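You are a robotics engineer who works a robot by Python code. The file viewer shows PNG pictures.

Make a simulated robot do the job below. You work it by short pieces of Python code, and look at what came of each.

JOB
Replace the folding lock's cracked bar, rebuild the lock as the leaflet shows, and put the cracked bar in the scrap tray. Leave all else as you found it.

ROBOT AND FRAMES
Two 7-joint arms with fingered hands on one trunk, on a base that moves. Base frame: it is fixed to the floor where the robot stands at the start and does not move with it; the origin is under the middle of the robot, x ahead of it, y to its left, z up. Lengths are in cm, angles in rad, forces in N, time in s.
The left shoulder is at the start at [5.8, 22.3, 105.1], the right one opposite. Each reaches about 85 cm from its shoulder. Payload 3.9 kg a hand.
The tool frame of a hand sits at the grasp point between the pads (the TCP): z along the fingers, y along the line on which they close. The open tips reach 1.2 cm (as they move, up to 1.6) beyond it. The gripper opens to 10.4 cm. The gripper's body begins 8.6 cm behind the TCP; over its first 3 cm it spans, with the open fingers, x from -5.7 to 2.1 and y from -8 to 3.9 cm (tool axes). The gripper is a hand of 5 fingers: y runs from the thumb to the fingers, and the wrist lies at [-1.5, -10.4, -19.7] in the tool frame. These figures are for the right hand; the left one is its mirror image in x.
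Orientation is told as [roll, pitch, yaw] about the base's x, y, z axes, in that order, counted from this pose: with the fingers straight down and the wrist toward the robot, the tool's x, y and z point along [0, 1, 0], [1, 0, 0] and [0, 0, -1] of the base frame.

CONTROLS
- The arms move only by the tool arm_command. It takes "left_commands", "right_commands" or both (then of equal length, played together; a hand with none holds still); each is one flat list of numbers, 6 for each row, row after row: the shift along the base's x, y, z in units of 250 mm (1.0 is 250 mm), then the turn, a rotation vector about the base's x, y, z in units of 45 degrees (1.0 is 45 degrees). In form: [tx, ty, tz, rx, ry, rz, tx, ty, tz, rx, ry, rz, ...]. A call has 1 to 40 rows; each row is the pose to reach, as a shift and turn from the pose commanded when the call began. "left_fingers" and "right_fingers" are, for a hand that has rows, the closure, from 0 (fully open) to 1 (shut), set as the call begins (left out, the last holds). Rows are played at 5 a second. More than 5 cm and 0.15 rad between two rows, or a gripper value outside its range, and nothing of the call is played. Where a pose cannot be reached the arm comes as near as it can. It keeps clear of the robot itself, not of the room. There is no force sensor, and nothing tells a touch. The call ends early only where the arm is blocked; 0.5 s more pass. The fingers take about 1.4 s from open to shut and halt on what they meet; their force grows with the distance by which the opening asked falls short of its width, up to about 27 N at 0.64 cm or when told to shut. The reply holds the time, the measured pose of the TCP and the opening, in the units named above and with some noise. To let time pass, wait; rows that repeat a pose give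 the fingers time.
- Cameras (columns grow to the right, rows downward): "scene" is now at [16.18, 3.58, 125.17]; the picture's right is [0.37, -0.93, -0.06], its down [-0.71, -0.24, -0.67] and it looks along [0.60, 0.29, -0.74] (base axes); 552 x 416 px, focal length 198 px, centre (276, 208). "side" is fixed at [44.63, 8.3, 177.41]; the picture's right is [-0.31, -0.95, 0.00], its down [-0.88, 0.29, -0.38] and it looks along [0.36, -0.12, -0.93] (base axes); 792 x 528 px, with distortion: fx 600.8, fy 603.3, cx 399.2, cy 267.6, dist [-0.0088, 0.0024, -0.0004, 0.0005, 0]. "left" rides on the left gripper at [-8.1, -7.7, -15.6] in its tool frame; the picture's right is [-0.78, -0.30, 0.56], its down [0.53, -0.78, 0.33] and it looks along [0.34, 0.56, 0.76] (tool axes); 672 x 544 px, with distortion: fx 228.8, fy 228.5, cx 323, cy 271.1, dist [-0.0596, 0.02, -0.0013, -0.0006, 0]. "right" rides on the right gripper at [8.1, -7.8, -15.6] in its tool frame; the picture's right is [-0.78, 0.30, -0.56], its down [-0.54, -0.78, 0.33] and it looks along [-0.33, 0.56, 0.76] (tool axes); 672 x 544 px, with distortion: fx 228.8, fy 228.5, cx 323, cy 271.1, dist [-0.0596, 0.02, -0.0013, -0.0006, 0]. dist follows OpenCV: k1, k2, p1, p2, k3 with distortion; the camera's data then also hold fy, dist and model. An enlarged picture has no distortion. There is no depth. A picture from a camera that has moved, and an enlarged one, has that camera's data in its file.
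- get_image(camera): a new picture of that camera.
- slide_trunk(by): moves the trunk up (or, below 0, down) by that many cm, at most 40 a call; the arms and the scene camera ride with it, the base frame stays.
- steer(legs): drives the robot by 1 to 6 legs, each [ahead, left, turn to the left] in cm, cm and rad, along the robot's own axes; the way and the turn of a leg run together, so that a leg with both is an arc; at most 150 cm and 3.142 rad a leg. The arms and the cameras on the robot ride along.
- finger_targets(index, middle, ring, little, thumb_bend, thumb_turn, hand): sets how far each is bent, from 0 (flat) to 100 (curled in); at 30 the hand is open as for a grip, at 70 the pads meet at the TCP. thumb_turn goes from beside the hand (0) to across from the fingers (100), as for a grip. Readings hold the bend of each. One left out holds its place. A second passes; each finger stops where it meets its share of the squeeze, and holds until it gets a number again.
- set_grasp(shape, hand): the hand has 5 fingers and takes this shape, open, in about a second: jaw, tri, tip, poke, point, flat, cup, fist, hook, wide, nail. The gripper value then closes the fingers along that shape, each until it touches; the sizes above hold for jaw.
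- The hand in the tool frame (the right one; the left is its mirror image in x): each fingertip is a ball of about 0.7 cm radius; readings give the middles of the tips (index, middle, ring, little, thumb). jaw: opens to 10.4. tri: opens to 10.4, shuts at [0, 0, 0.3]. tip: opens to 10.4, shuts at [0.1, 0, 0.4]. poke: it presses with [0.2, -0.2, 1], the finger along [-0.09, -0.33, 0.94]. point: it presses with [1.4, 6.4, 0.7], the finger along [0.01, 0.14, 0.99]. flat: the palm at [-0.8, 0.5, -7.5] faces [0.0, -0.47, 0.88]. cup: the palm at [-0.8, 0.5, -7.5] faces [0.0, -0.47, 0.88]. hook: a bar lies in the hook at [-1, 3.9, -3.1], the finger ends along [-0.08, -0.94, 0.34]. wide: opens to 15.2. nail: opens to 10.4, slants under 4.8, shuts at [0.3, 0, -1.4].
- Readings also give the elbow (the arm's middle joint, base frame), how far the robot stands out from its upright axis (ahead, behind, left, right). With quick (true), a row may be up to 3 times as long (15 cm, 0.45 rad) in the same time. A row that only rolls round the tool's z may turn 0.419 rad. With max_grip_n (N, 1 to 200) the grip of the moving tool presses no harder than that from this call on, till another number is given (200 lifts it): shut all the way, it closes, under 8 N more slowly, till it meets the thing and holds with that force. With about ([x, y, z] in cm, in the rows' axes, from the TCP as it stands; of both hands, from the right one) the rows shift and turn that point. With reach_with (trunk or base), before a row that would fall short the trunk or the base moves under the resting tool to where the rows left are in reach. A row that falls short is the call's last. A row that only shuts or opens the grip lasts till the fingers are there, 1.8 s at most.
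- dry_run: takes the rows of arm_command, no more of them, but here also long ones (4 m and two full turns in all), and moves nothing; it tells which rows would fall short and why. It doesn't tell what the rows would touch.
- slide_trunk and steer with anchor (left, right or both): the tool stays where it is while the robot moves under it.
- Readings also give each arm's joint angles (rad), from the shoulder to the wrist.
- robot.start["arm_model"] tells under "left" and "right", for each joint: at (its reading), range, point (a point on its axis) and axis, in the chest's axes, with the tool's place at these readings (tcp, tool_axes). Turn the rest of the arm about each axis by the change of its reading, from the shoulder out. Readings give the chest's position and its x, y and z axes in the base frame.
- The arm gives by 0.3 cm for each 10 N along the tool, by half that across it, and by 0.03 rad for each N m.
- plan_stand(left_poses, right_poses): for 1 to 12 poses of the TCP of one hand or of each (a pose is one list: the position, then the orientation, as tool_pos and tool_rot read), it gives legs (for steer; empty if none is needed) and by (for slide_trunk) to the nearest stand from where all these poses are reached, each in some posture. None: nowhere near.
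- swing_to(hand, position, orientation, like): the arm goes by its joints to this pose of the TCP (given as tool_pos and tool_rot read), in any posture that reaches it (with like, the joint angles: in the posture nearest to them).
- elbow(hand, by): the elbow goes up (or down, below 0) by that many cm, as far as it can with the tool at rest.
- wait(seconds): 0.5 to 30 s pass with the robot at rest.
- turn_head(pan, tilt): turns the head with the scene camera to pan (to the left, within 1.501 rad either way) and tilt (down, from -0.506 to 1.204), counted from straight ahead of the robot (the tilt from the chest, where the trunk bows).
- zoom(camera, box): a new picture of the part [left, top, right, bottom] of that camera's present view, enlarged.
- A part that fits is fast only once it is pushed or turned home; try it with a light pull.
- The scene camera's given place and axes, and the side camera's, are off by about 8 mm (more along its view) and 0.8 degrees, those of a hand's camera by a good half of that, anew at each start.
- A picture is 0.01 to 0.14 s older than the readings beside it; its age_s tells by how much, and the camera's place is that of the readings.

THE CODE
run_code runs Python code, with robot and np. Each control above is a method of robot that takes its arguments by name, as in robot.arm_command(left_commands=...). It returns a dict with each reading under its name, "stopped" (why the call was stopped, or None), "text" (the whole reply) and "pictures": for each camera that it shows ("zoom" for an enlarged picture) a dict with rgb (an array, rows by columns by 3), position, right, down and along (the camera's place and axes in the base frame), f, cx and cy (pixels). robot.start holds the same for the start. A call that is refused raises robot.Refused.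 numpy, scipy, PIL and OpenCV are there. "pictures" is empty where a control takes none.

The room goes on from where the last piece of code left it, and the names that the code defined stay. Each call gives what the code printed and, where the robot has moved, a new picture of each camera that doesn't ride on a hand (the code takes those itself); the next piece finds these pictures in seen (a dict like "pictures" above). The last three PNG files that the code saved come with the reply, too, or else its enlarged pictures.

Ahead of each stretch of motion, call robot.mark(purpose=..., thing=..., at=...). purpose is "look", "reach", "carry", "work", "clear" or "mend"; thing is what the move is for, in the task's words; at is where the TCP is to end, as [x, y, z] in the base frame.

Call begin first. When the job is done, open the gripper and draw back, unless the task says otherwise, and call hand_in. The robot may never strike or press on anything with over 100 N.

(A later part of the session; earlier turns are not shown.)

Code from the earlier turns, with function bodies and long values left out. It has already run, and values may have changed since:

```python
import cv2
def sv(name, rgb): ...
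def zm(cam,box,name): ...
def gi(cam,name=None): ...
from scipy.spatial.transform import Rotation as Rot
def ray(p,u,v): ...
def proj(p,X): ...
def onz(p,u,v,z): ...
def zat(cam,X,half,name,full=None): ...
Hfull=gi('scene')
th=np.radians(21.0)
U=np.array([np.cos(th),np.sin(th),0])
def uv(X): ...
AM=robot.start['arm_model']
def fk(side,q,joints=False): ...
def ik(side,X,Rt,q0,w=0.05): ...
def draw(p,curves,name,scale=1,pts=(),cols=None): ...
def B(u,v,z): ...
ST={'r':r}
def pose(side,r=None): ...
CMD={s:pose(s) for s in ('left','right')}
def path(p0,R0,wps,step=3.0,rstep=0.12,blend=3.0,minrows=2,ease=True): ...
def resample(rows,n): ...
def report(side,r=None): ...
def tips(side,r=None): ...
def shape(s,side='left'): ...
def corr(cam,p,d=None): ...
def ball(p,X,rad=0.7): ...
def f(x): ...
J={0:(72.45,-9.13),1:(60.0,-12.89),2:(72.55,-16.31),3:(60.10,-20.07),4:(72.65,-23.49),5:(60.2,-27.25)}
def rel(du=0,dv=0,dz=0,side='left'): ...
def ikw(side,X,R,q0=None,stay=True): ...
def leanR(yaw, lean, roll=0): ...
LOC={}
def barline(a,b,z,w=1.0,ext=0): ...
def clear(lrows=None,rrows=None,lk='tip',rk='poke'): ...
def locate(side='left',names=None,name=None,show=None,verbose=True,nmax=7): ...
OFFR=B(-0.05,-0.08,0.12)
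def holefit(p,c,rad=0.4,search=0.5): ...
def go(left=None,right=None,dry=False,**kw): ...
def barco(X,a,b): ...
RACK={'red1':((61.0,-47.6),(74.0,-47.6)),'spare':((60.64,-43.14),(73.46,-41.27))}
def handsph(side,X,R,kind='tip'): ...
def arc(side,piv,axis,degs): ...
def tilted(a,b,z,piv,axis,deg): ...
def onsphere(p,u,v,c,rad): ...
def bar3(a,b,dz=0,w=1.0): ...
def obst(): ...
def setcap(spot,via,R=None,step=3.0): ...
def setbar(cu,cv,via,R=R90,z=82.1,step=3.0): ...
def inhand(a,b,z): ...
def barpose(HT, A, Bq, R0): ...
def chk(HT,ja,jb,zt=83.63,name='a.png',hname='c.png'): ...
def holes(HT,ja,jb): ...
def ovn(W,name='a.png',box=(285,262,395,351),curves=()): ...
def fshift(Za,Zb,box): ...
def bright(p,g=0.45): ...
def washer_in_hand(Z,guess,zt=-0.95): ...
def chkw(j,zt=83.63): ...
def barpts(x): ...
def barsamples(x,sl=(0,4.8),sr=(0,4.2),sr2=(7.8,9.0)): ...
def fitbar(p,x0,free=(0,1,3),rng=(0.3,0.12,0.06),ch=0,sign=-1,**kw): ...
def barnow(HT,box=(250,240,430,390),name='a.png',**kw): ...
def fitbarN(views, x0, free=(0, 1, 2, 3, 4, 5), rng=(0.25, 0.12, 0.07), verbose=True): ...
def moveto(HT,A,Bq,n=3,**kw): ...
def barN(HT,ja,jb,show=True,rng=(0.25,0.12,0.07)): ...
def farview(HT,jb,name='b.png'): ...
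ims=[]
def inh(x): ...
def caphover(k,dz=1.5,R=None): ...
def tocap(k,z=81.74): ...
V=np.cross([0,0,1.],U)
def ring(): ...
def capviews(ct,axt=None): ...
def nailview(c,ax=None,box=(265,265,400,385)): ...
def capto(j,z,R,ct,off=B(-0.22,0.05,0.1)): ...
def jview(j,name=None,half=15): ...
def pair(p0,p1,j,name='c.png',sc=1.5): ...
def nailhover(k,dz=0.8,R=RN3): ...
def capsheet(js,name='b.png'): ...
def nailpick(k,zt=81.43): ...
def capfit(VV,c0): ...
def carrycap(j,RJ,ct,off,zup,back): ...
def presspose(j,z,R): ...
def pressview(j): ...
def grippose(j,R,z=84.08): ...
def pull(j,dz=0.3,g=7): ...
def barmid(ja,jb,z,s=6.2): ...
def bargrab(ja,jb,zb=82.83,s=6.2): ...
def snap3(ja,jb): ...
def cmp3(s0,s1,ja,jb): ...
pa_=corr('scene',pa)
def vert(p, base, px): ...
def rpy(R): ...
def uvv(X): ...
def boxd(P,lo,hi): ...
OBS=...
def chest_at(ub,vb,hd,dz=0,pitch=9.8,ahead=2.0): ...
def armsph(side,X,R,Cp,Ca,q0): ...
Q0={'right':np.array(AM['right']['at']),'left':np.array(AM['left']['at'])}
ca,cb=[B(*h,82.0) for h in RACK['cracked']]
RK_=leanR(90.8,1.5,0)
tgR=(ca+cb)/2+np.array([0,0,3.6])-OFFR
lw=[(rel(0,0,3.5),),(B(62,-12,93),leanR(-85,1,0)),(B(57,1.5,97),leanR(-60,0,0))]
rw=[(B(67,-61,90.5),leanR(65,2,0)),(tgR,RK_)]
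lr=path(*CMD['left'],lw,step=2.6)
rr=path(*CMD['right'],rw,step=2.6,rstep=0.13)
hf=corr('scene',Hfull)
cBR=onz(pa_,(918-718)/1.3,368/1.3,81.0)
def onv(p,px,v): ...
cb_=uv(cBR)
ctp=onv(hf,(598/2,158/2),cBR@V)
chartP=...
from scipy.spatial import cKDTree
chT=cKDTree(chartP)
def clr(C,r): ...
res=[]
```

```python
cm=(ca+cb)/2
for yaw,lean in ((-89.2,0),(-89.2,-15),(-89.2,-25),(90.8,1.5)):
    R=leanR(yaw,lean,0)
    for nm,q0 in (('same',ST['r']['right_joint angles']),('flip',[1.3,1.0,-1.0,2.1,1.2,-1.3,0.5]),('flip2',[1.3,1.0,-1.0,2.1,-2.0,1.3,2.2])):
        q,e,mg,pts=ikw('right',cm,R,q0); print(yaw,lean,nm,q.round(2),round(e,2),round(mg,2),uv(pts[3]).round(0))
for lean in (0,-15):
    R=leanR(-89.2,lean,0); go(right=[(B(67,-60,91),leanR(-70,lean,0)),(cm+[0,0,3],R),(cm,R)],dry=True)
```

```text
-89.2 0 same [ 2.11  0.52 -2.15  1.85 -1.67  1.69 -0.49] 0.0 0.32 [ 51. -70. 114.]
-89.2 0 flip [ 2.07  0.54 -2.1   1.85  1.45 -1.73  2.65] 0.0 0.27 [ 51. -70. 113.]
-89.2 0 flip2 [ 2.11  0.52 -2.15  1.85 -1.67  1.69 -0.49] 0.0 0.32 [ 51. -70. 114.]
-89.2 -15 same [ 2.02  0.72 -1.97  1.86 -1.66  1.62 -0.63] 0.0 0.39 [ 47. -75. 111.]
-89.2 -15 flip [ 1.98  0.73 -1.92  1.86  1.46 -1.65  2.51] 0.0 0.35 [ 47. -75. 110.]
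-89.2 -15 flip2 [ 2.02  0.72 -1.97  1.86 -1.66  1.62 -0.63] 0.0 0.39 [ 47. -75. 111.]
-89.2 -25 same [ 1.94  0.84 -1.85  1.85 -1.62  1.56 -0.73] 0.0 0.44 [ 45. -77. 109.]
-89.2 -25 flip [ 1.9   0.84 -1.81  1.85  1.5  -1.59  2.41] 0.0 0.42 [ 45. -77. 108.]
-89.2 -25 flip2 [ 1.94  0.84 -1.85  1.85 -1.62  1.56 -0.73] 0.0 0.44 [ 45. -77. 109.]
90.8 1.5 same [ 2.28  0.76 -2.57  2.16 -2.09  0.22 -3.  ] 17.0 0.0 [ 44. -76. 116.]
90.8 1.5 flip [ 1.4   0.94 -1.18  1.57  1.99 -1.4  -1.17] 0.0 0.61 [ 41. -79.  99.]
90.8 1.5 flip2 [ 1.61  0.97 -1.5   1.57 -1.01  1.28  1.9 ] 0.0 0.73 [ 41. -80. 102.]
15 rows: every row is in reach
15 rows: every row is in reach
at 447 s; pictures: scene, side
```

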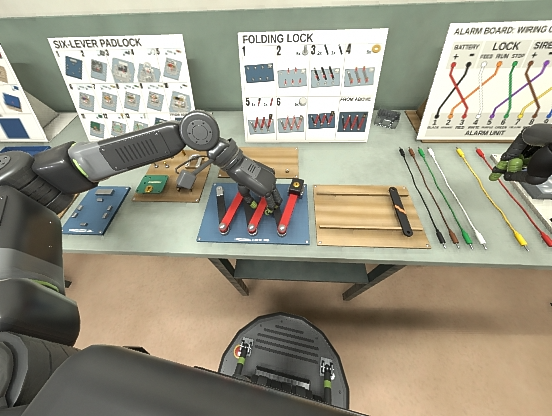

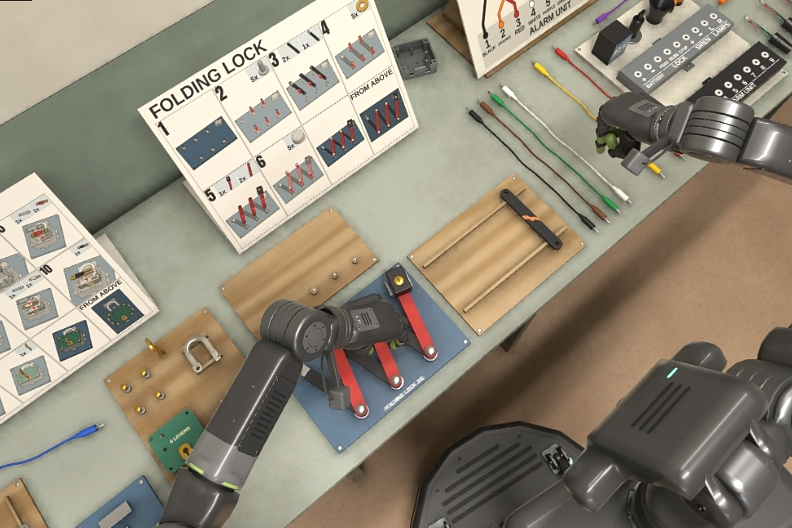

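```python
RK_=leanR(-89.2,1.5,0); tgR=cm+np.array([0,0,1.6])-OFFR
robot.mark(purpose='reach',thing='the cracked bar on the rack',at=[float(v) for v in cm])
lr=path(*CMD['left'],lw,step=2.4); rr=path(*CMD['right'],[(B(67.2,-59.5,90),leanR(-72,2,0)),(tgR+[0,0,1.5],RK_),(tgR,RK_)],step=2.6,rstep=0.13); print(len(lr),len(rr))
n_=max(len(lr),len(rr)); lr2=lr if len(lr)==n_ else resample(lr,n_); rr2=rr if len(rr)==n_ else resample(rr,n_)
print(clear(lr2,rr2,'tri','tri')); go(left=lr2,right=rr2,dry=True)
print(np.array([uv(CMD['left'][0]+r[:3]) for r in lr2]).round(1).tolist())
```

```text
15 14
[35.6, 33.6, 32.1, 31.6, 31.5, 31.8, 32.5, 33.5, 34.7, 35.0, 35.4, 36.1, 37.1, 38.1, 38.7]
15 rows: every row is in reach
[[66.3, -21.7, 83.8], [66.3, -21.6, 85.5], [65.8, -20.4, 87.4], [65.0, -18.6, 88.6], [64.1, -16.8, 89.8], [63.3, -15.0, 91.0], [62.5, -13.1, 92.2], [61.7, -11.2, 93.2], [60.9, -9.1, 93.9], [60.1, -7.0, 94.5], [59.4, -4.9, 95.1], [58.6, -2.8, 95.7], [57.8, -0.6, 96.4], [57.2, 0.9, 96.8], [57.0, 1.5, 97.0]]
at 447 s; pictures: scene, side
```

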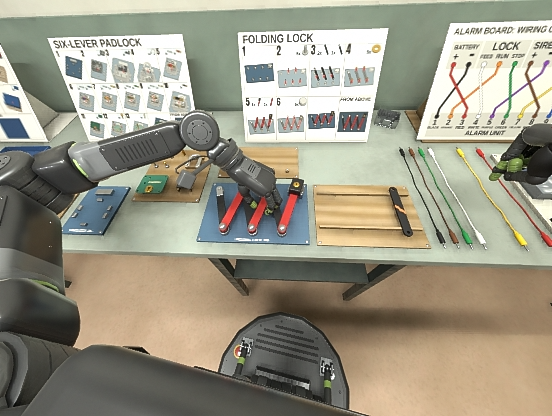

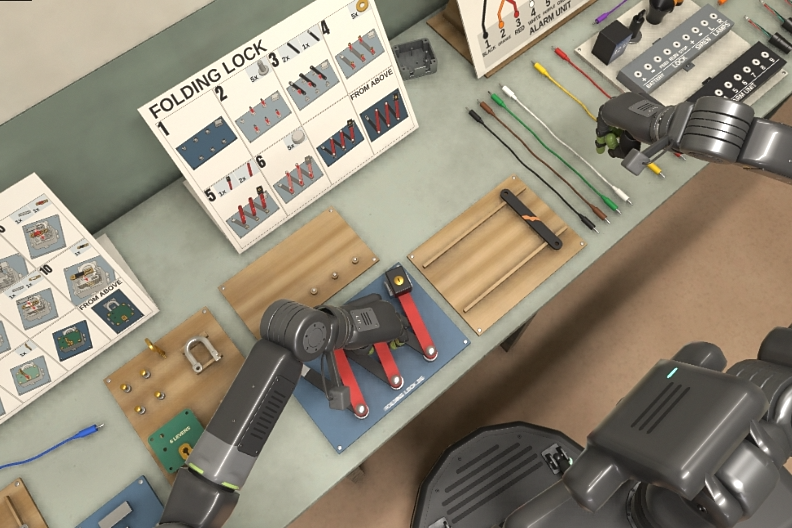

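```python
import inspect
print(lr2, rr2)
print(cm, uv(cm), CMD)
```

```text
[[  0.      0.      0.7     0.      0.      0.   ]
 [ -0.058   0.058   2.371   0.      0.      0.003]
 [ -0.983   0.978   4.25    0.001   0.      0.046]
 [ -2.37    2.359   5.513   0.003   0.001   0.111]
 [ -3.786   3.768   6.716   0.004   0.001   0.178]
 [ -5.202   5.177   7.919   0.006   0.002   0.244]
 [ -6.624   6.605   9.091   0.007   0.002   0.311]
 [ -8.083   8.152  10.044   0.009   0.003   0.379]
 [ -9.563   9.811  10.741   0.012   0.005   0.447]
 [-11.047  11.498  11.366   0.014   0.006   0.515]
 [-12.53   13.185  11.99    0.016   0.008   0.583]
 [-14.013  14.872  12.614   0.019   0.01    0.651]
 [-15.497  16.559  13.238   0.021   0.011   0.719]
 [-16.565  17.774  13.688   0.023   0.012   0.768]
 [-17.01   18.28   13.875   0.024   0.013   0.789]] [[ -0.06    0.26   -0.187   0.001   0.002  -0.034]
 [ -0.198   0.859  -0.616   0.002   0.005  -0.111]
 [ -0.39    1.692  -1.214   0.004   0.01   -0.219]
 [ -0.589   2.56   -1.836   0.006   0.016  -0.331]
 [ -0.789   3.428  -2.459   0.008   0.021  -0.443]
 [ -0.989   4.296  -3.081   0.01    0.027  -0.556]
 [ -1.189   5.164  -3.704   0.012   0.032  -0.668]
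 [ -1.389   6.032  -4.326   0.014   0.037  -0.78 ]
 [ -1.588   6.9    -4.953   0.016   0.043  -0.892]
 [ -1.778   7.768  -5.698   0.018   0.048  -1.005]
 [ -1.939   8.637  -6.825   0.021   0.052  -1.117]
 [ -2.059   9.506  -8.475   0.025   0.055  -1.229]
 [ -2.153  10.308 -10.353   0.03    0.057  -1.333]
 [ -2.198  10.69  -11.846   0.032   0.058  -1.382]
 [ -2.198  10.69  -12.52    0.032   0.058  -1.382]]
[ 83.77  -29.234  82.   ] [ 67.729 -57.313  82.   ] {'left': (array([69.687,  3.547, 83.125]), array([[ 0.995,  0.101,  0.003],
       [ 0.101, -0.995, -0.026],
       [ 0.   ,  0.026, -1.   ]])), 'right': (array([ 85.985, -39.831,  96.   ]), array([[-0.191,  0.978,  0.086],
       [ 0.982,  0.19 ,  0.017],
       [-0.   ,  0.087, -0.996]]))}
at 447 s; pictures: none, as the robot has not moved
```

```python
robot.mark(purpose='reach',thing='cracked bar',at=[float(x) for x in cm])
shape('tri','right')
r=go(left=lr2,right=rr2,rf=0.74)
report('left'); report('right')
Xt,Rt=locate('right',show='loc_r.png')
print(tips('right') if callable(tips) else None)
```

```text
[[0.89, 5.7, 0.41], [-0.84, 5.1, 0.52], [-2.51, -0.69, -5.49], [-3.68, -0.88, -6.2], [0.02, -5.59, 0.29]] [31.0, 35.0, 95.0, 96.0, 32.0, 97.0] 9.62
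left t 452.0 uvz [56.951  1.222 97.19 ] yaw -59.8 err [-0.049 -0.278  0.19 ] [ 0.002 -0.007  0.003] w 2.41 stop None
right t 452.0 uvz [ 67.869 -57.062  83.71 ] yaw -89.1 err [0.09  0.171 0.23 ] [-0.005  0.002  0.001] w 2.62 stop None
left t 452.0 uvz [56.951  1.222 97.19 ] yaw -59.8 err [-0.049 -0.278  0.19 ] [ 0.002 -0.007  0.003] w 2.41 stop None
right t 452.0 uvz [ 67.869 -57.062  83.71 ] yaw -89.1 err [0.09  0.171 0.23 ] [-0.005  0.002  0.001] w 2.62 stop None
locate ['rFR'] chi2 4.9 tool [ 67.678 -56.969  83.625] minus reading [-0.19   0.093 -0.085] minus cmd [-0.101  0.264  0.145]
[[ 85.363 -30.515  83.387]
 [ 83.695 -31.162  83.404]
 [ 81.183 -29.084  89.187]
 [ 80.026 -29.363  89.927]
 [ 83.017 -27.005  83.367]]
at 452 s; pictures: scene, side, loc_r.png
```

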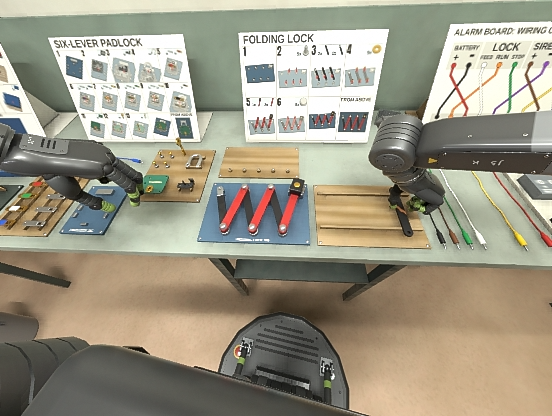

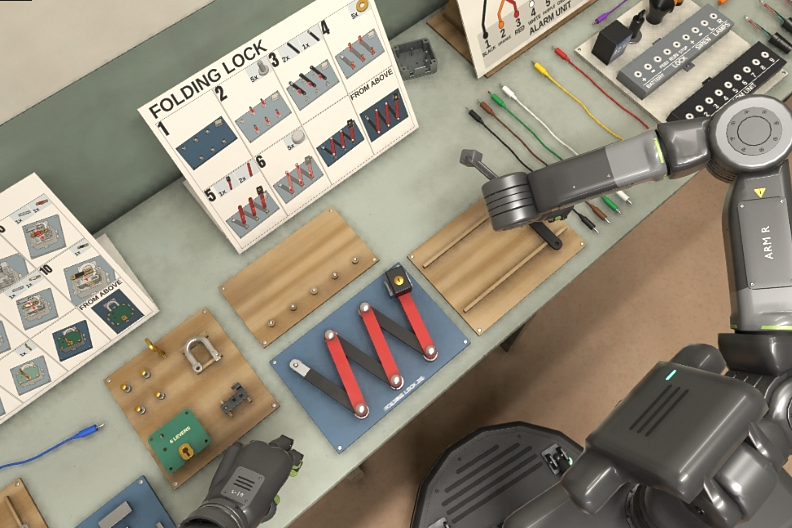

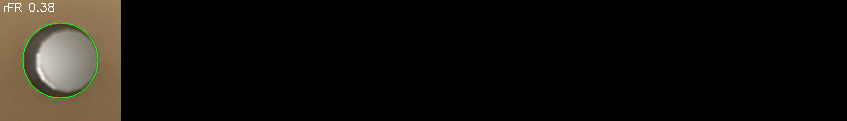

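```python
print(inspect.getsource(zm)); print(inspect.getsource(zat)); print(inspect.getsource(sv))
zm('side',[260,250,480,460],'lock_side.png')
zm('side',[370,10,470,100],'grey.png')
f=gi('right'); sv(f,'r_full.png') if True else None
```

```text
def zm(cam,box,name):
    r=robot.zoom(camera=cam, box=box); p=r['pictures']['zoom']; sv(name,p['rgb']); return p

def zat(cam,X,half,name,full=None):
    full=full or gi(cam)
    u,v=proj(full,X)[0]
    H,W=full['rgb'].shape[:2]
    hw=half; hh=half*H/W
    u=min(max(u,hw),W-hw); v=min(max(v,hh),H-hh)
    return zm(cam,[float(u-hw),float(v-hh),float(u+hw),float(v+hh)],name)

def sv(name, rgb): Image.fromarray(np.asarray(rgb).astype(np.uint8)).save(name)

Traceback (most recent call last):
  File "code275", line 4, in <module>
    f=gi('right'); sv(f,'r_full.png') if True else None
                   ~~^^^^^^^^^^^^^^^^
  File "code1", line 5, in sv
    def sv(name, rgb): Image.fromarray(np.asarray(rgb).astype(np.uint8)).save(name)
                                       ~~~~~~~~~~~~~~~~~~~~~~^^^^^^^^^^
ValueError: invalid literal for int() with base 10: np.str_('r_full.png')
at 452 s; pictures: lock_side.png, grey.png
```

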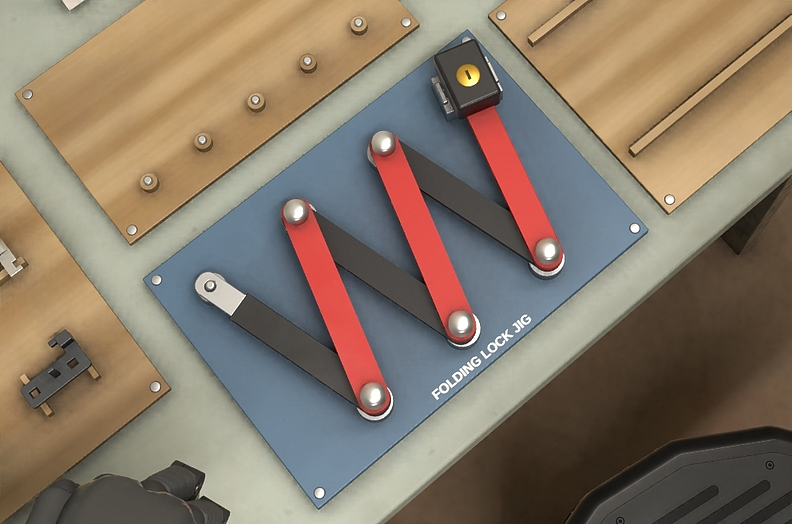

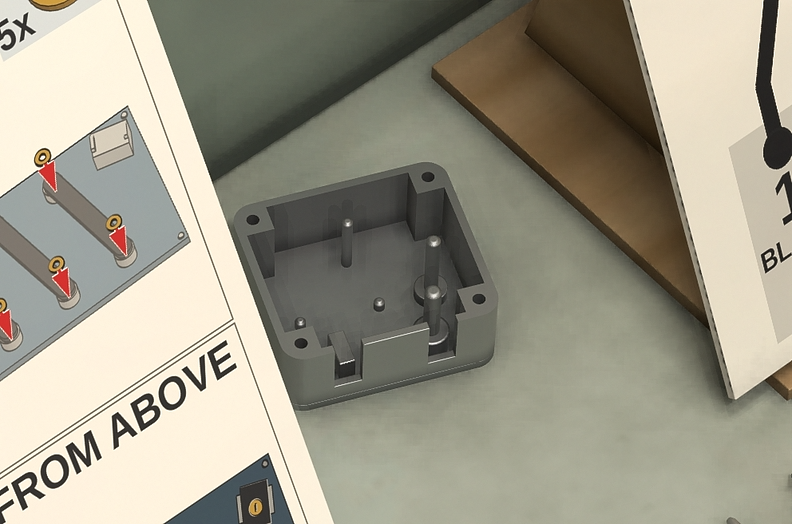

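```python
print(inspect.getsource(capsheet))
print({k:uv(v) for k,v in J.items()} if isinstance(J,dict) else [uv(j) for j in J])
ims=[]
for cam in ('side','scene'):
    full=gi(cam); row=[]
    for j in range(1,6):
        X=np.array(J[j],float).copy(); X[2]=82.5
        u_,v_=proj(corr(cam,full),X)[0]
        h=22 if cam=='side' else 14
        p=robot.zoom(camera=cam,box=[float(u_-h),float(v_-h),float(u_+h),float(v_+h)])['pictures']['zoom']
        im=p['rgb']; H,W=im.shape[:2]; m=min(H,W); im=im[(H-m)//2:(H+m)//2,(W-m)//2:(W+m)//2]
        row.append(cv2.resize(np.ascontiguousarray(im),(300,300)))
    ims.append(np.hstack(row))
sv('joints.png',np.vstack(ims))
sv('r_full.png',gi('right')['rgb']); sv('l_full.png',gi('left')['rgb'])
```

```text
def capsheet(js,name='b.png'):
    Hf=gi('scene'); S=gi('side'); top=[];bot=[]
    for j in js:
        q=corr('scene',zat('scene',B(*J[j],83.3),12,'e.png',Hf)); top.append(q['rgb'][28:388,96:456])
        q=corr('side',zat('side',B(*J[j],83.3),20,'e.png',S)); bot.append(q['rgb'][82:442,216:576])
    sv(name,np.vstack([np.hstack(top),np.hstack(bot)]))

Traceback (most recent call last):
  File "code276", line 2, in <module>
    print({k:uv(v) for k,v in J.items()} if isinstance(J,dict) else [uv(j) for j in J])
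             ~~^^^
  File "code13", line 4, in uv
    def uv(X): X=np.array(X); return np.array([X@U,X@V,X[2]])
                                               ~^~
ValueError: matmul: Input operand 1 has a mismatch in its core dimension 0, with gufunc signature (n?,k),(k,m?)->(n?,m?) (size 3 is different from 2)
at 452 s; pictures: none, as the robot has not moved
```

```python
print(J)
capsheet([1,2,3,4,5],'joints.png')
sv('r_full.png',gi('right')['rgb']); sv('l_full.png',gi('left')['rgb'])
import os; print(sorted(os.listdir('.'))[:200])
```

```text
{0: (72.45, -9.13), 1: (60.0, -12.89), 2: (72.55, -16.31), 3: (60.1, -20.07), 4: (72.65, -23.49), 5: (60.2, -27.25)}
['.link', '.mark', '.new', '.shown', 'a.png', 'b.png', 'c.png', 'd.png', 'e.png', 'grey.png', 'joints.png', 'l_full.png', 'loc_r.png', 'lock_side.png', 'now.json', 'pics', 'printed.txt', 'r_full.png']
at 452 s; pictures: joints.png, r_full.png, l_full.png
```

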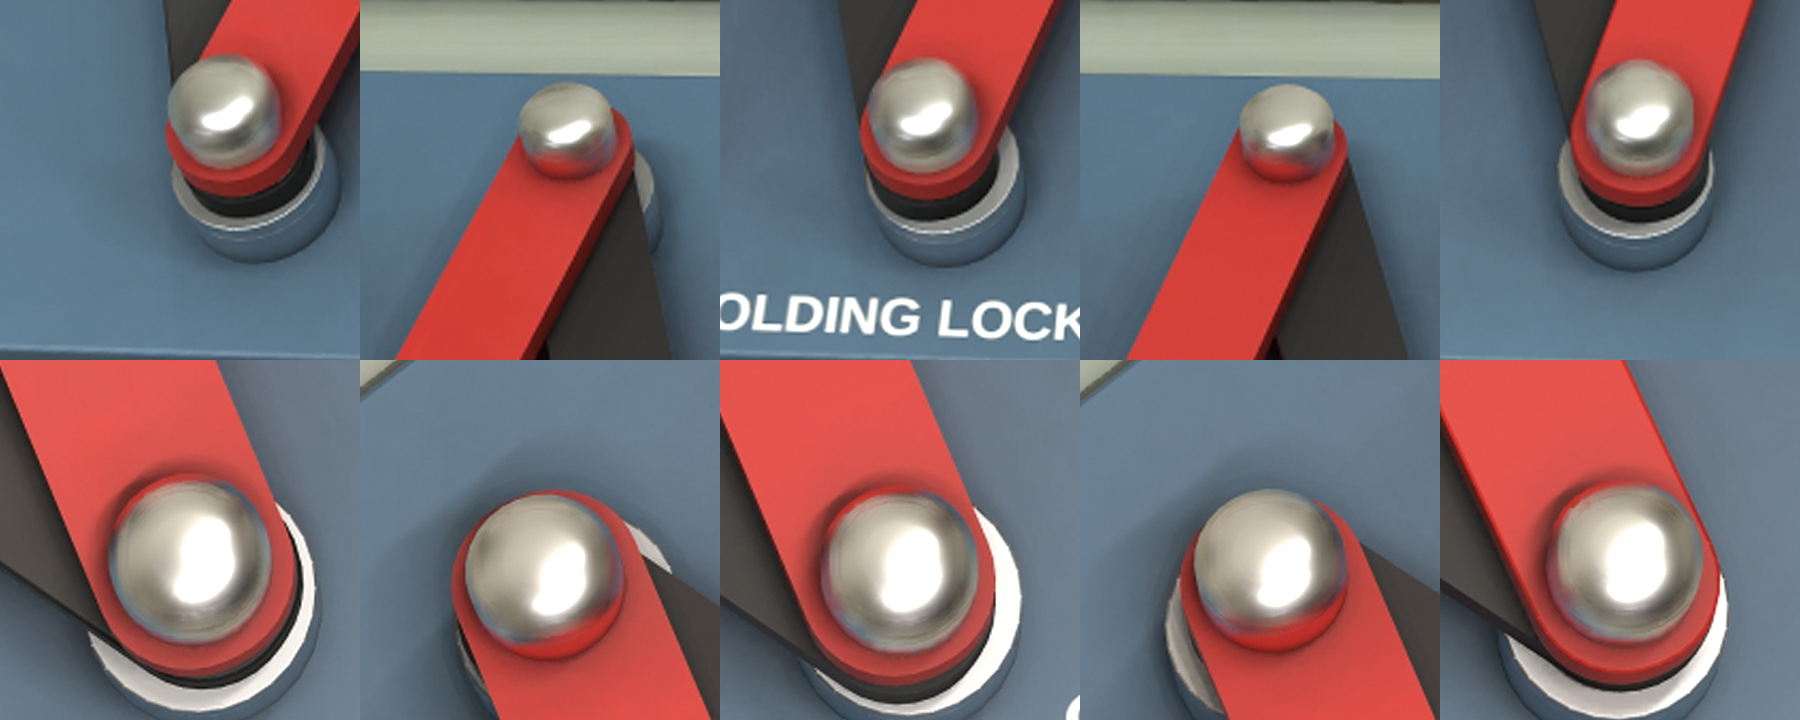

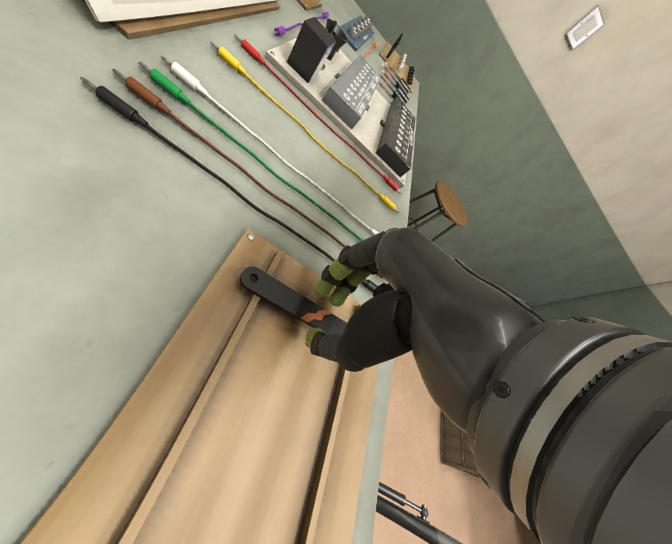

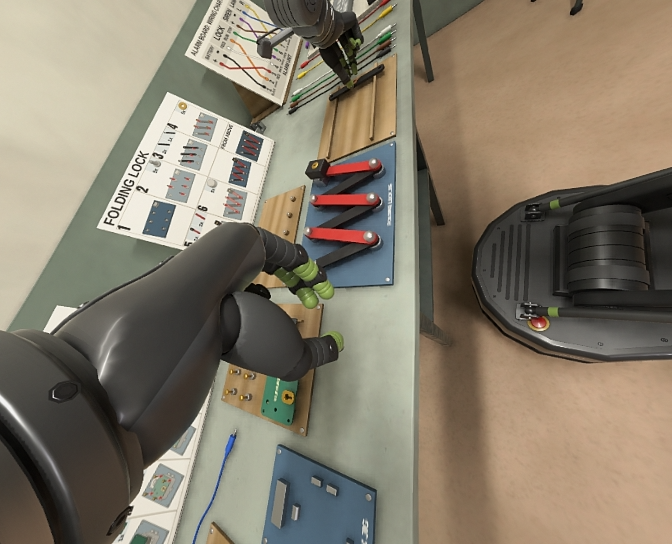

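```python
fl=gi('left')
zat('left',B(72.6,-19.9,82.5),22,'a.png',fl)
zat('left',B(60.1,-19.9,82.5),30,'b.png',fl)
fr=gi('right')
p=zat('right',cm,75,'c.png',fr)
q=corr('right',p,LOC['right'])
im=np.ascontiguousarray(p['rgb']).copy()
print(uv(ca),uv(cb))
```

```text
[ 61.22 -57.41  82.  ] [ 74.238 -57.216  82.   ]
at 452 s; pictures: a.png, b.png, c.png
```

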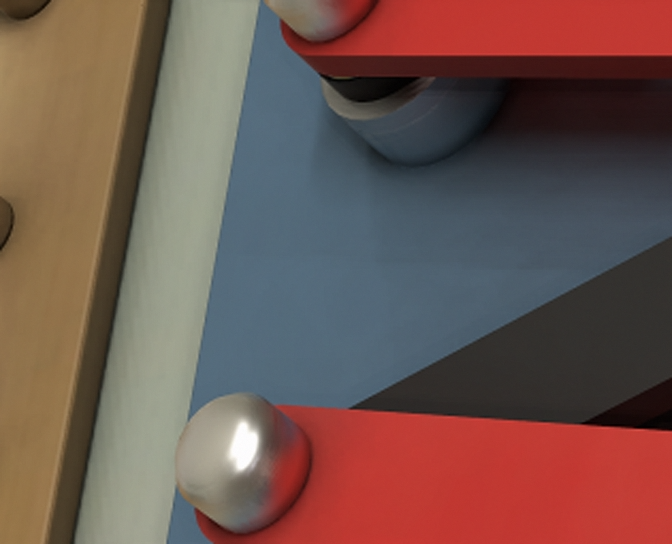

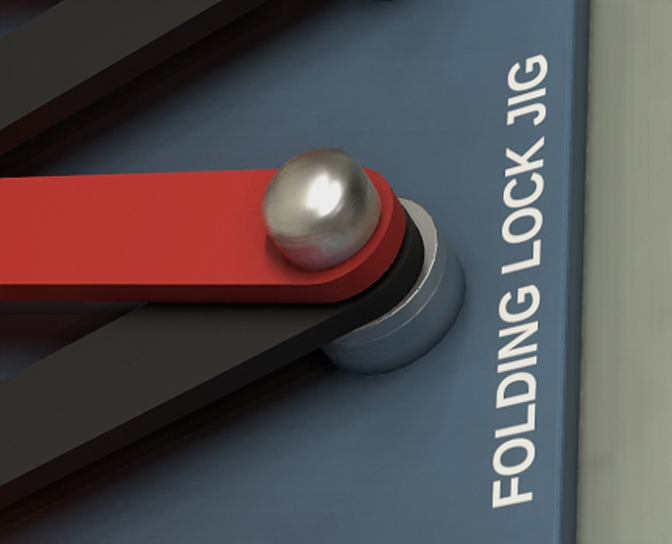

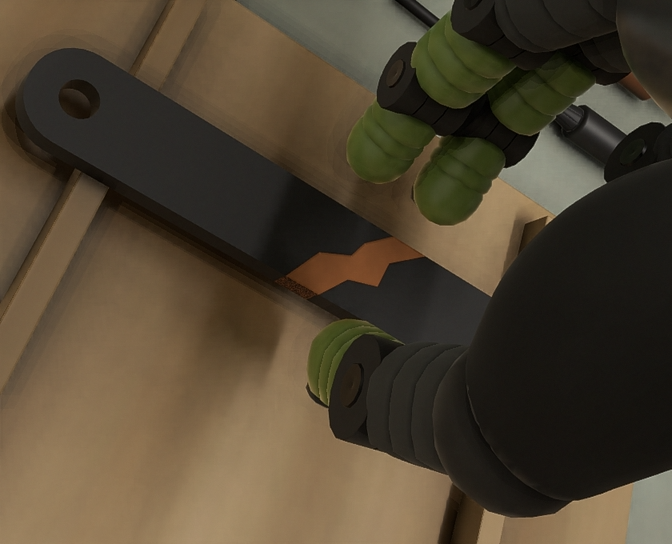

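```python
Xt,Rt=LOC['right_tool']
tl=np.array(ST['r']['right_fingertips']); print(tl)
p0,R0_=pose('right')
tw=tips('right'); loc=(tw-p0)@R0_; print('tool-frame tips',loc)
tw2=Xt+loc@Rt.T
print([uv(x) for x in tw2[[0,1,4]]])
draw(q,[barline(uv(ca)[:2],uv(cb)[:2],82.0),barline(uv(ca)[:2],uv(cb)[:2],81.5)]+[ball(q,x) for x in tw2[[0,1,4]]],'c.png',scale=1.5)
sc=gi('scene'); ps=zat('scene',cm,30,'a.png',sc); qs=corr('scene',ps)
draw(qs,[barline(uv(ca)[:2],uv(cb)[:2],82.0)]+[ball(qs,x) for x in tw2[[0,1,4]]],'a.png',scale=1.5)
```

```text
[[ 0.86  2.02  0.38]
 [-0.93  2.    0.37]
 [-2.51 -0.69 -5.49]
 [-3.69 -0.84 -6.23]
 [-0.01 -2.11  0.28]]
tool-frame tips [[ 0.86  2.02  0.38]
 [-0.93  2.    0.37]
 [-2.51 -0.69 -5.49]
 [-3.69 -0.84 -6.23]
 [-0.01 -2.11  0.28]]
[array([ 68.566, -58.986,  83.296]), array([ 66.776, -58.991,  83.312]), array([ 67.637, -54.868,  83.289])]
at 452 s; pictures: c.png, a.png
```

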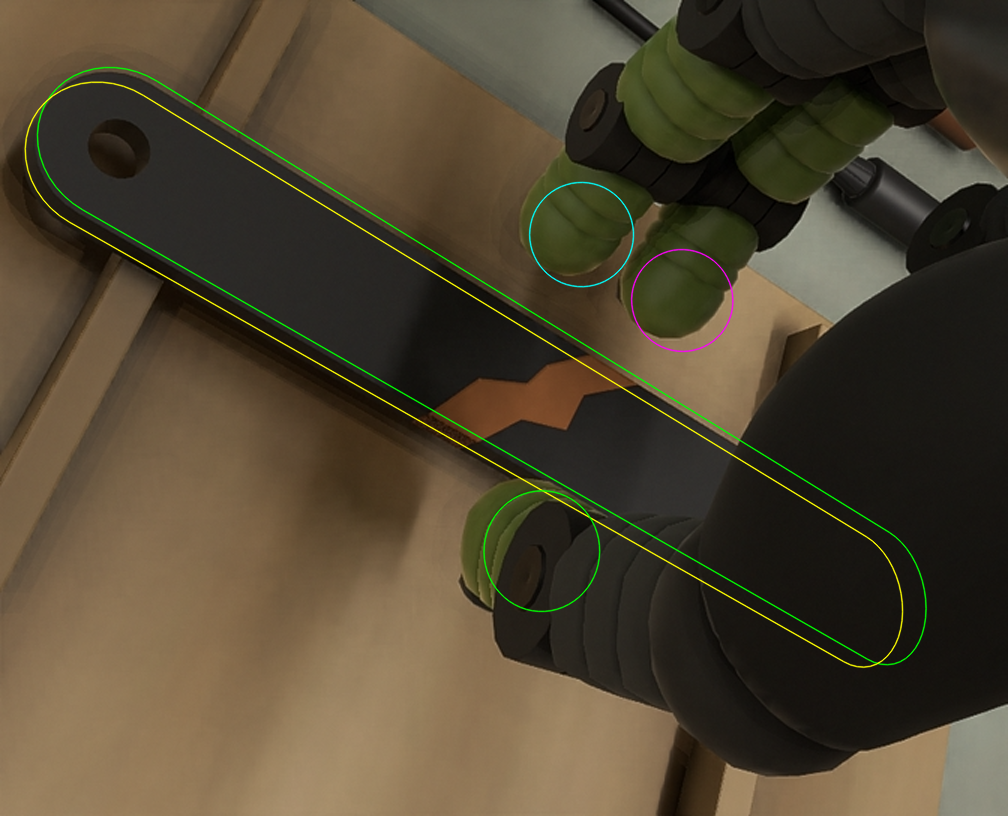

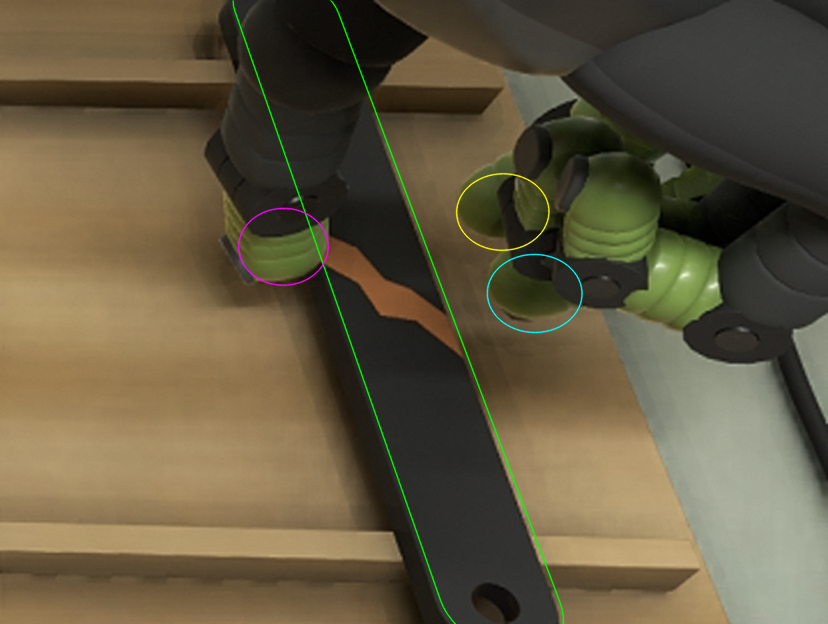

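```python
Xg=rel(-0.08,-0.22,-1.6,'right')
robot.mark(purpose='reach',thing='cracked bar',at=[float(x) for x in Xg])
r=go(right=[(Xg,CMD['right'][1])],minrows=3)
report('right')
Xt,Rt=locate('right')
p0,R0_=pose('right'); loc=(tips('right')-p0)@R0_; tw2=Xt+loc@Rt.T; print([uv(x) for x in tw2[[0,1,4]]])
fr=gi('right'); p=zat('right',cm,55,'c.png',fr); q=corr('right',p,LOC['right'])
draw(q,[barline(uv(ca)[:2],uv(cb)[:2],82.0),barline(uv(ca)[:2],uv(cb)[:2],81.4)]+[ball(q,x) for x in tw2[[0,1,4]]],'c.png',scale=1.5)
sc=gi('scene'); ps=zat('scene',cm,22,'a.png',sc); qs=corr('scene',ps)
draw(qs,[barline(uv(ca)[:2],uv(cb)[:2],82.0)]+[ball(qs,x) for x in tw2[[0,1,4]]],'a.png',scale=1.5)
```

```text
right t 453.0 uvz [ 67.707 -57.343  82.16 ] yaw -89.1 err [0.008 0.11  0.28 ] [-0.005  0.002  0.001] w 2.62 stop None
right t 453.0 uvz [ 67.707 -57.343  82.16 ] yaw -89.1 err [0.008 0.11  0.28 ] [-0.005  0.002  0.001] w 2.62 stop None
locate ['rFR'] chi2 8.1 tool [ 67.55  -57.121  81.986] minus reading [-0.157  0.222 -0.174] minus cmd [-0.149  0.332  0.106]
[array([ 68.44 , -59.138,  81.66 ]), array([ 66.65 , -59.145,  81.678]), array([ 67.507, -55.02 ,  81.646])]
at 453 s; pictures: scene, side, c.png, a.png
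```

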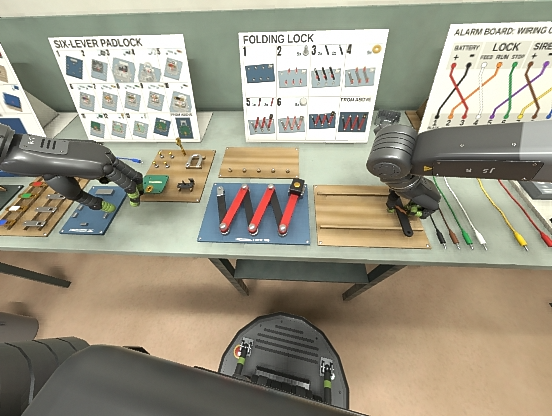

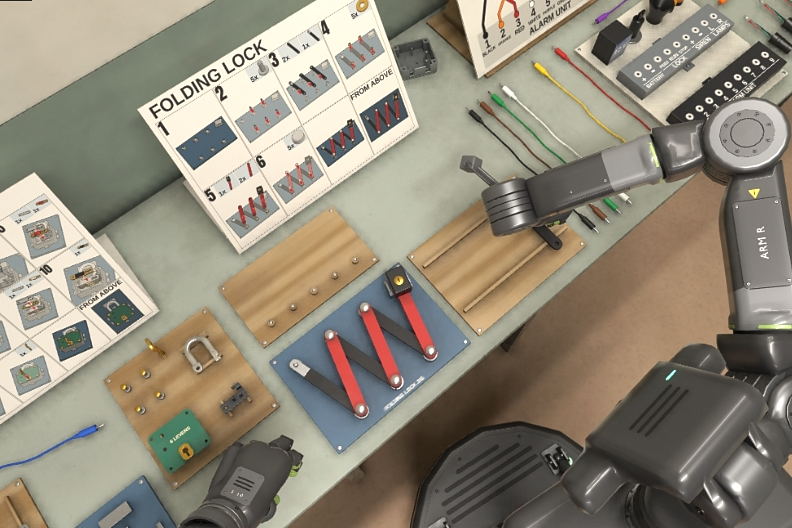

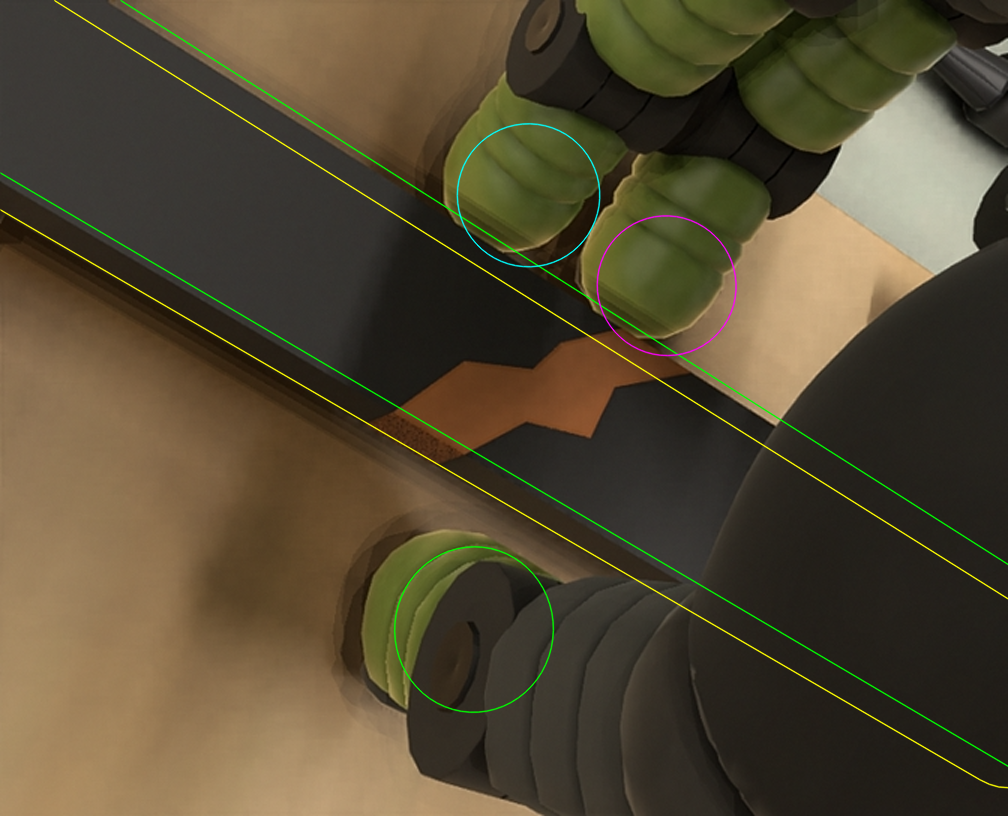

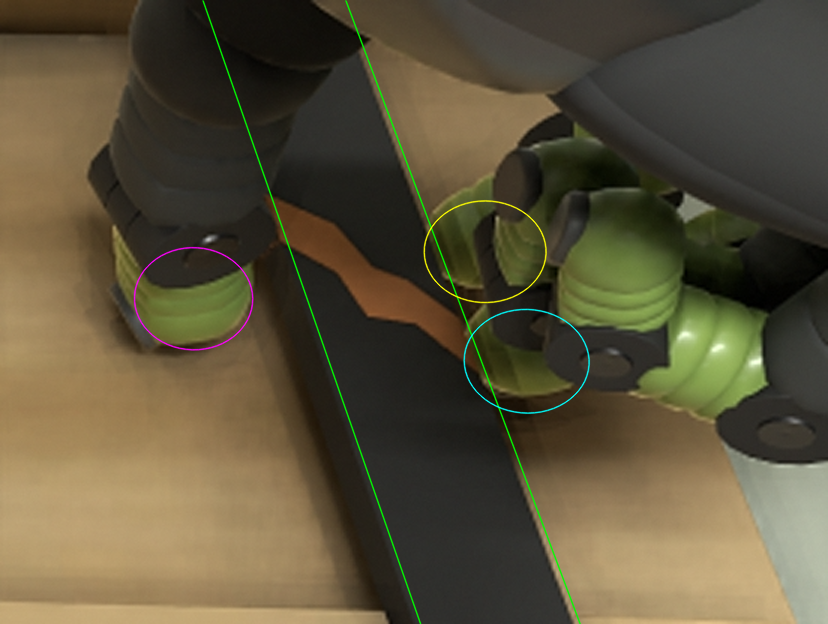

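```python
r=go(right=np.array([[0,0,0,0,0,0.]]*1),rf=0.88,grip=9)
print(r['right_fingertips'],r['right_bend'])
fr=gi('right'); p1=zat('right',cm,55,'a.png',fr); BOXK=None
sc=gi('scene'); ps=zat('scene',cm,22,'b.png',sc)
```

```text
right t 454.3 uvz [ 67.694 -57.349  82.14 ] yaw -89.0 err [-0.005  0.104  0.26 ] [-0.006  0.005  0.003] w 1.89 stop None
[[0.92, 1.59, 0.38], [-0.94, 1.65, 0.18], [-2.52, -0.69, -5.99], [-3.57, -0.78, -6.63], [0.04, -1.41, 0.27]] [63.0, 63.0, 98.0, 99.0, 64.0, 100.0]
at 454 s; pictures: scene, side, a.png, b.png
```

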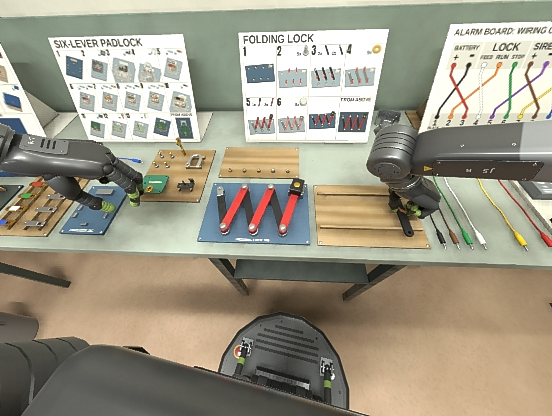

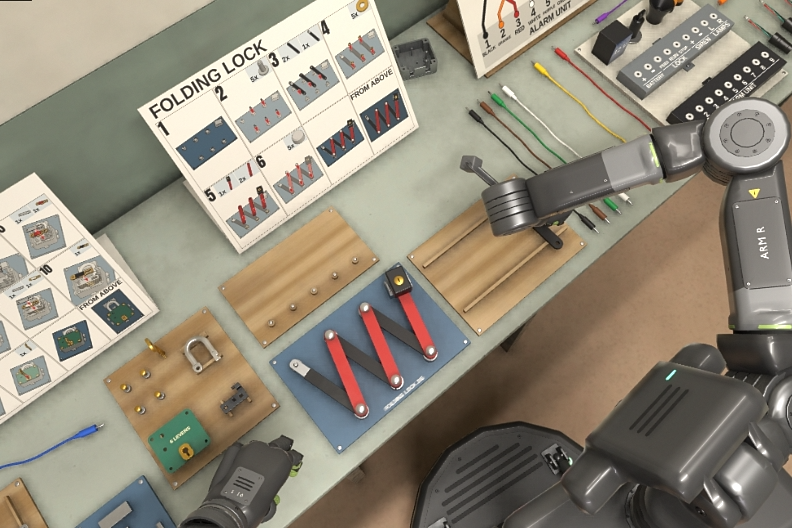

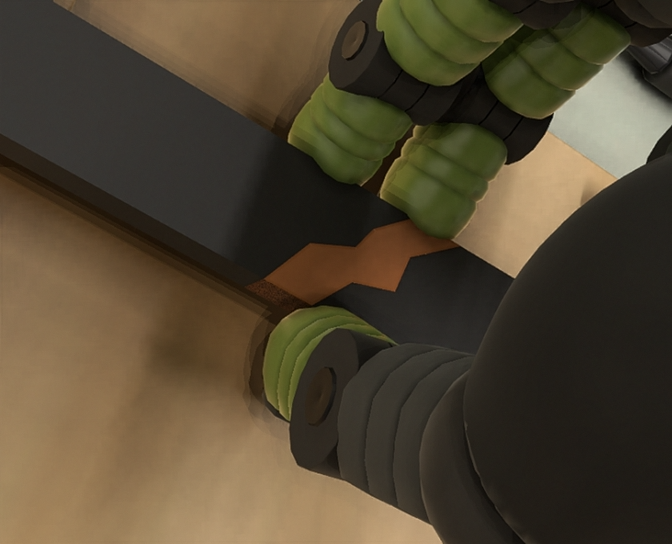

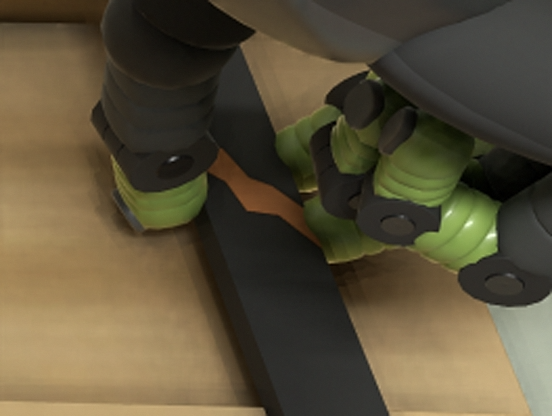

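```python
def held(name):
    p=robot.zoom(camera='right',box=[225,245,385,375])['pictures']['zoom']; sv(name,p['rgb']); return p['rgb']
h0=held('a.png')
robot.mark(purpose='carry',thing='cracked bar',at=[float(x) for x in B(110,-136.8,81.5)])
r=go(right=np.array([[0,0,z,0,0,0.] for z in (0.15,0.45,0.9,1.4,1.8)]))
print(r['right_fingertips'],r['right_bend'])
h1=held('a.png'); sv('a.png',np.hstack([h0,h1]))
sc=gi('scene'); ps=zat('scene',cm+[0,0,1.8],30,'b.png',sc)
```

```text
right t 455.7 uvz [ 67.846 -57.289  83.8  ] yaw -89.1 err [0.147 0.164 0.12 ] [-0.005  0.005  0.001] w 1.9 stop None
[[0.92, 1.59, 0.38], [-0.9, 1.61, 0.28], [-2.6, -0.42, -6.52], [-3.75, -0.59, -7.02], [0.04, -1.41, 0.27]] [63.0, 63.0, 100.0, 100.0, 64.0, 100.0]
at 456 s; pictures: scene, side, a.png, b.png
```

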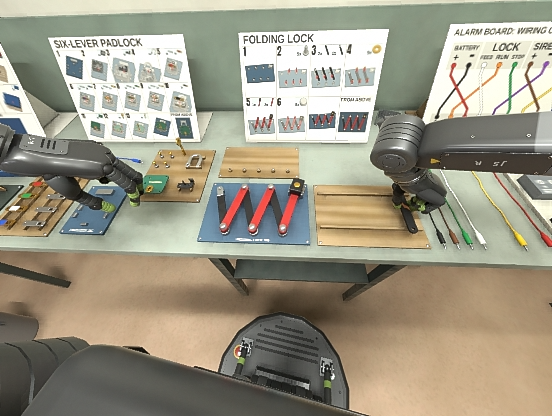

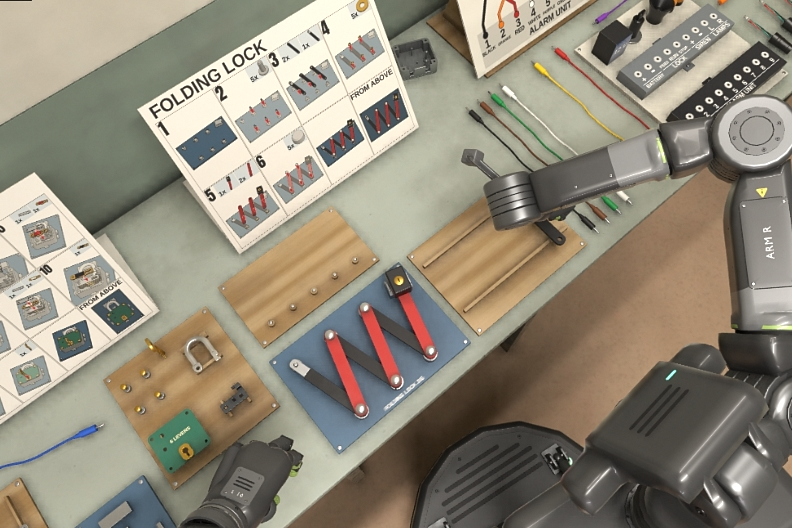

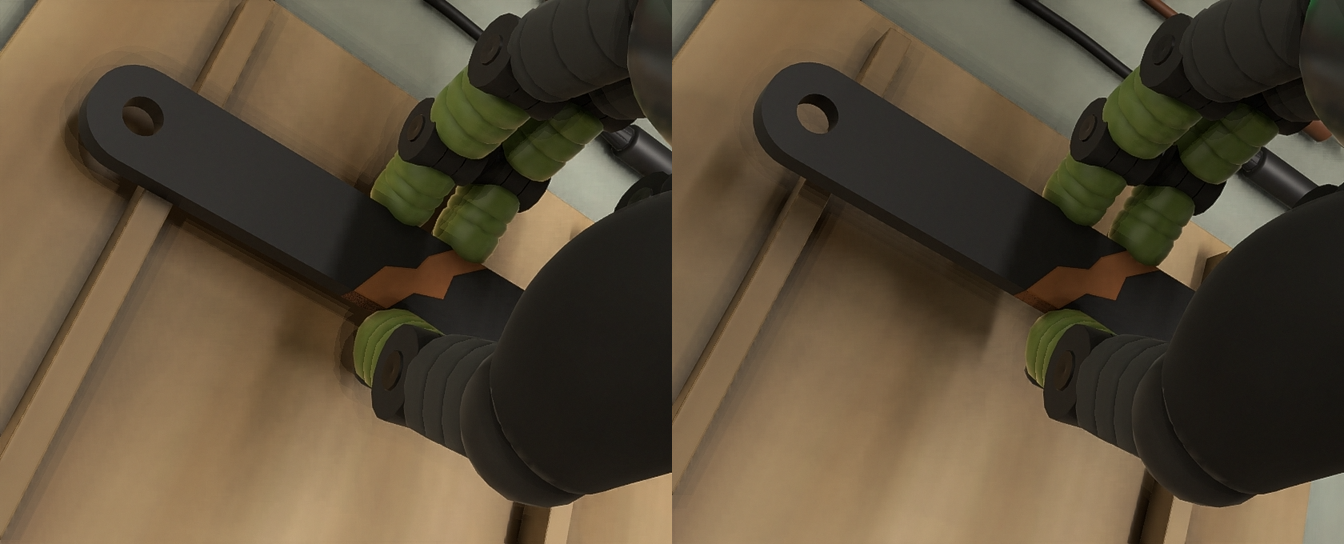

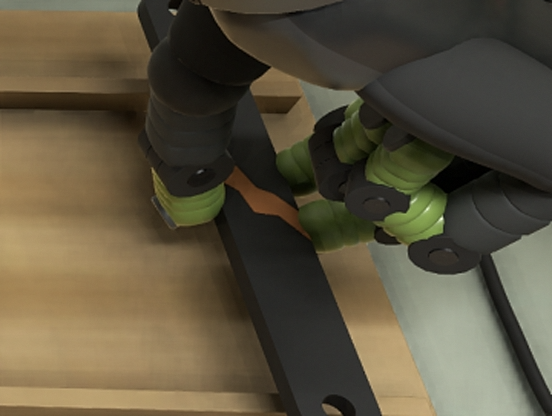

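```python
def arcpath(u0,v0,h0,leg,n=40):
    a,l,t=leg; out=[(u0,v0,h0)]; u,v=u0,v0
    for i in range(n):
        h=h0+t*(i+0.5)/n; u+=(a*np.cos(h)-l*np.sin(h))/n; v+=(a*np.sin(h)+l*np.cos(h))/n; out.append((u,v,h0+t*(i+1)/n))
    return np.array(out)
def legto(u0,v0,h0,u1,v1,h1):
    t=h1-h0; hm=h0+t/2; k=1/np.sinc(t/2/np.pi); du,dv=u1-u0,v1-v0
    return [float(k*(du*np.cos(hm)+dv*np.sin(hm))),float(k*(-du*np.sin(hm)+dv*np.cos(hm))),float(t)]
bx,by,bh=ST['r']['robot x, y, heading']; b0=uv([bx,by,0]); h0_=bh-th
leg=legto(b0[0],b0[1],h0_,33,-122,np.radians(30)); AP=arcpath(b0[0],b0[1],h0_,leg); print(leg,AP[::5])
def floorview(cam,name):
    f=gi(cam); q=corr(cam,f); im=np.ascontiguousarray(cv2.resize(f['rgb'],None,fx=1.6,fy=1.6,interpolation=cv2.INTER_CUBIC))
    def pl(P,col):
        P=np.array(P); d=P-q['position']; ok=(d@q['along'])/np.linalg.norm(d,axis=1)>0.42
        x=proj(q,P)*1.6
        for i in range(len(P)-1):
            if ok[i] and ok[i+1]: cv2.line(im,tuple(int(a) for a in x[i]),tuple(int(a) for a in x[i+1]),col,1,cv2.LINE_AA)
    t=np.linspace(0,2*np.pi,60)
    for (u,v,h) in AP[::10]:
        pl([B(u+29*np.cos(a),v+29*np.sin(a),0) for a in t],(0,255,0))
    pl([B(u-43*np.cos(h),v-43*np.sin(h),0) for u,v,h in AP],(255,0,255))
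    sv(name,im); return q
qr=floorview('right','a.png'); ql=floorview('left','b.png'); qs=floorview('scene','c.png')
```

```text
[-7.928585103843645, -95.89420871707293, 0.664117918517108] [[  22.72   -28.098   -0.141]
 [  20.549  -39.925   -0.058]
 [  19.367  -51.891    0.026]
 [  19.181  -63.914    0.109]
 [  19.992  -75.911    0.192]
 [  21.796  -87.799    0.275]
 [  24.579  -99.497    0.358]
 [  28.322 -110.924    0.441]
 [  33.    -122.001    0.524]]
at 456 s; pictures: a.png, b.png, c.png
```

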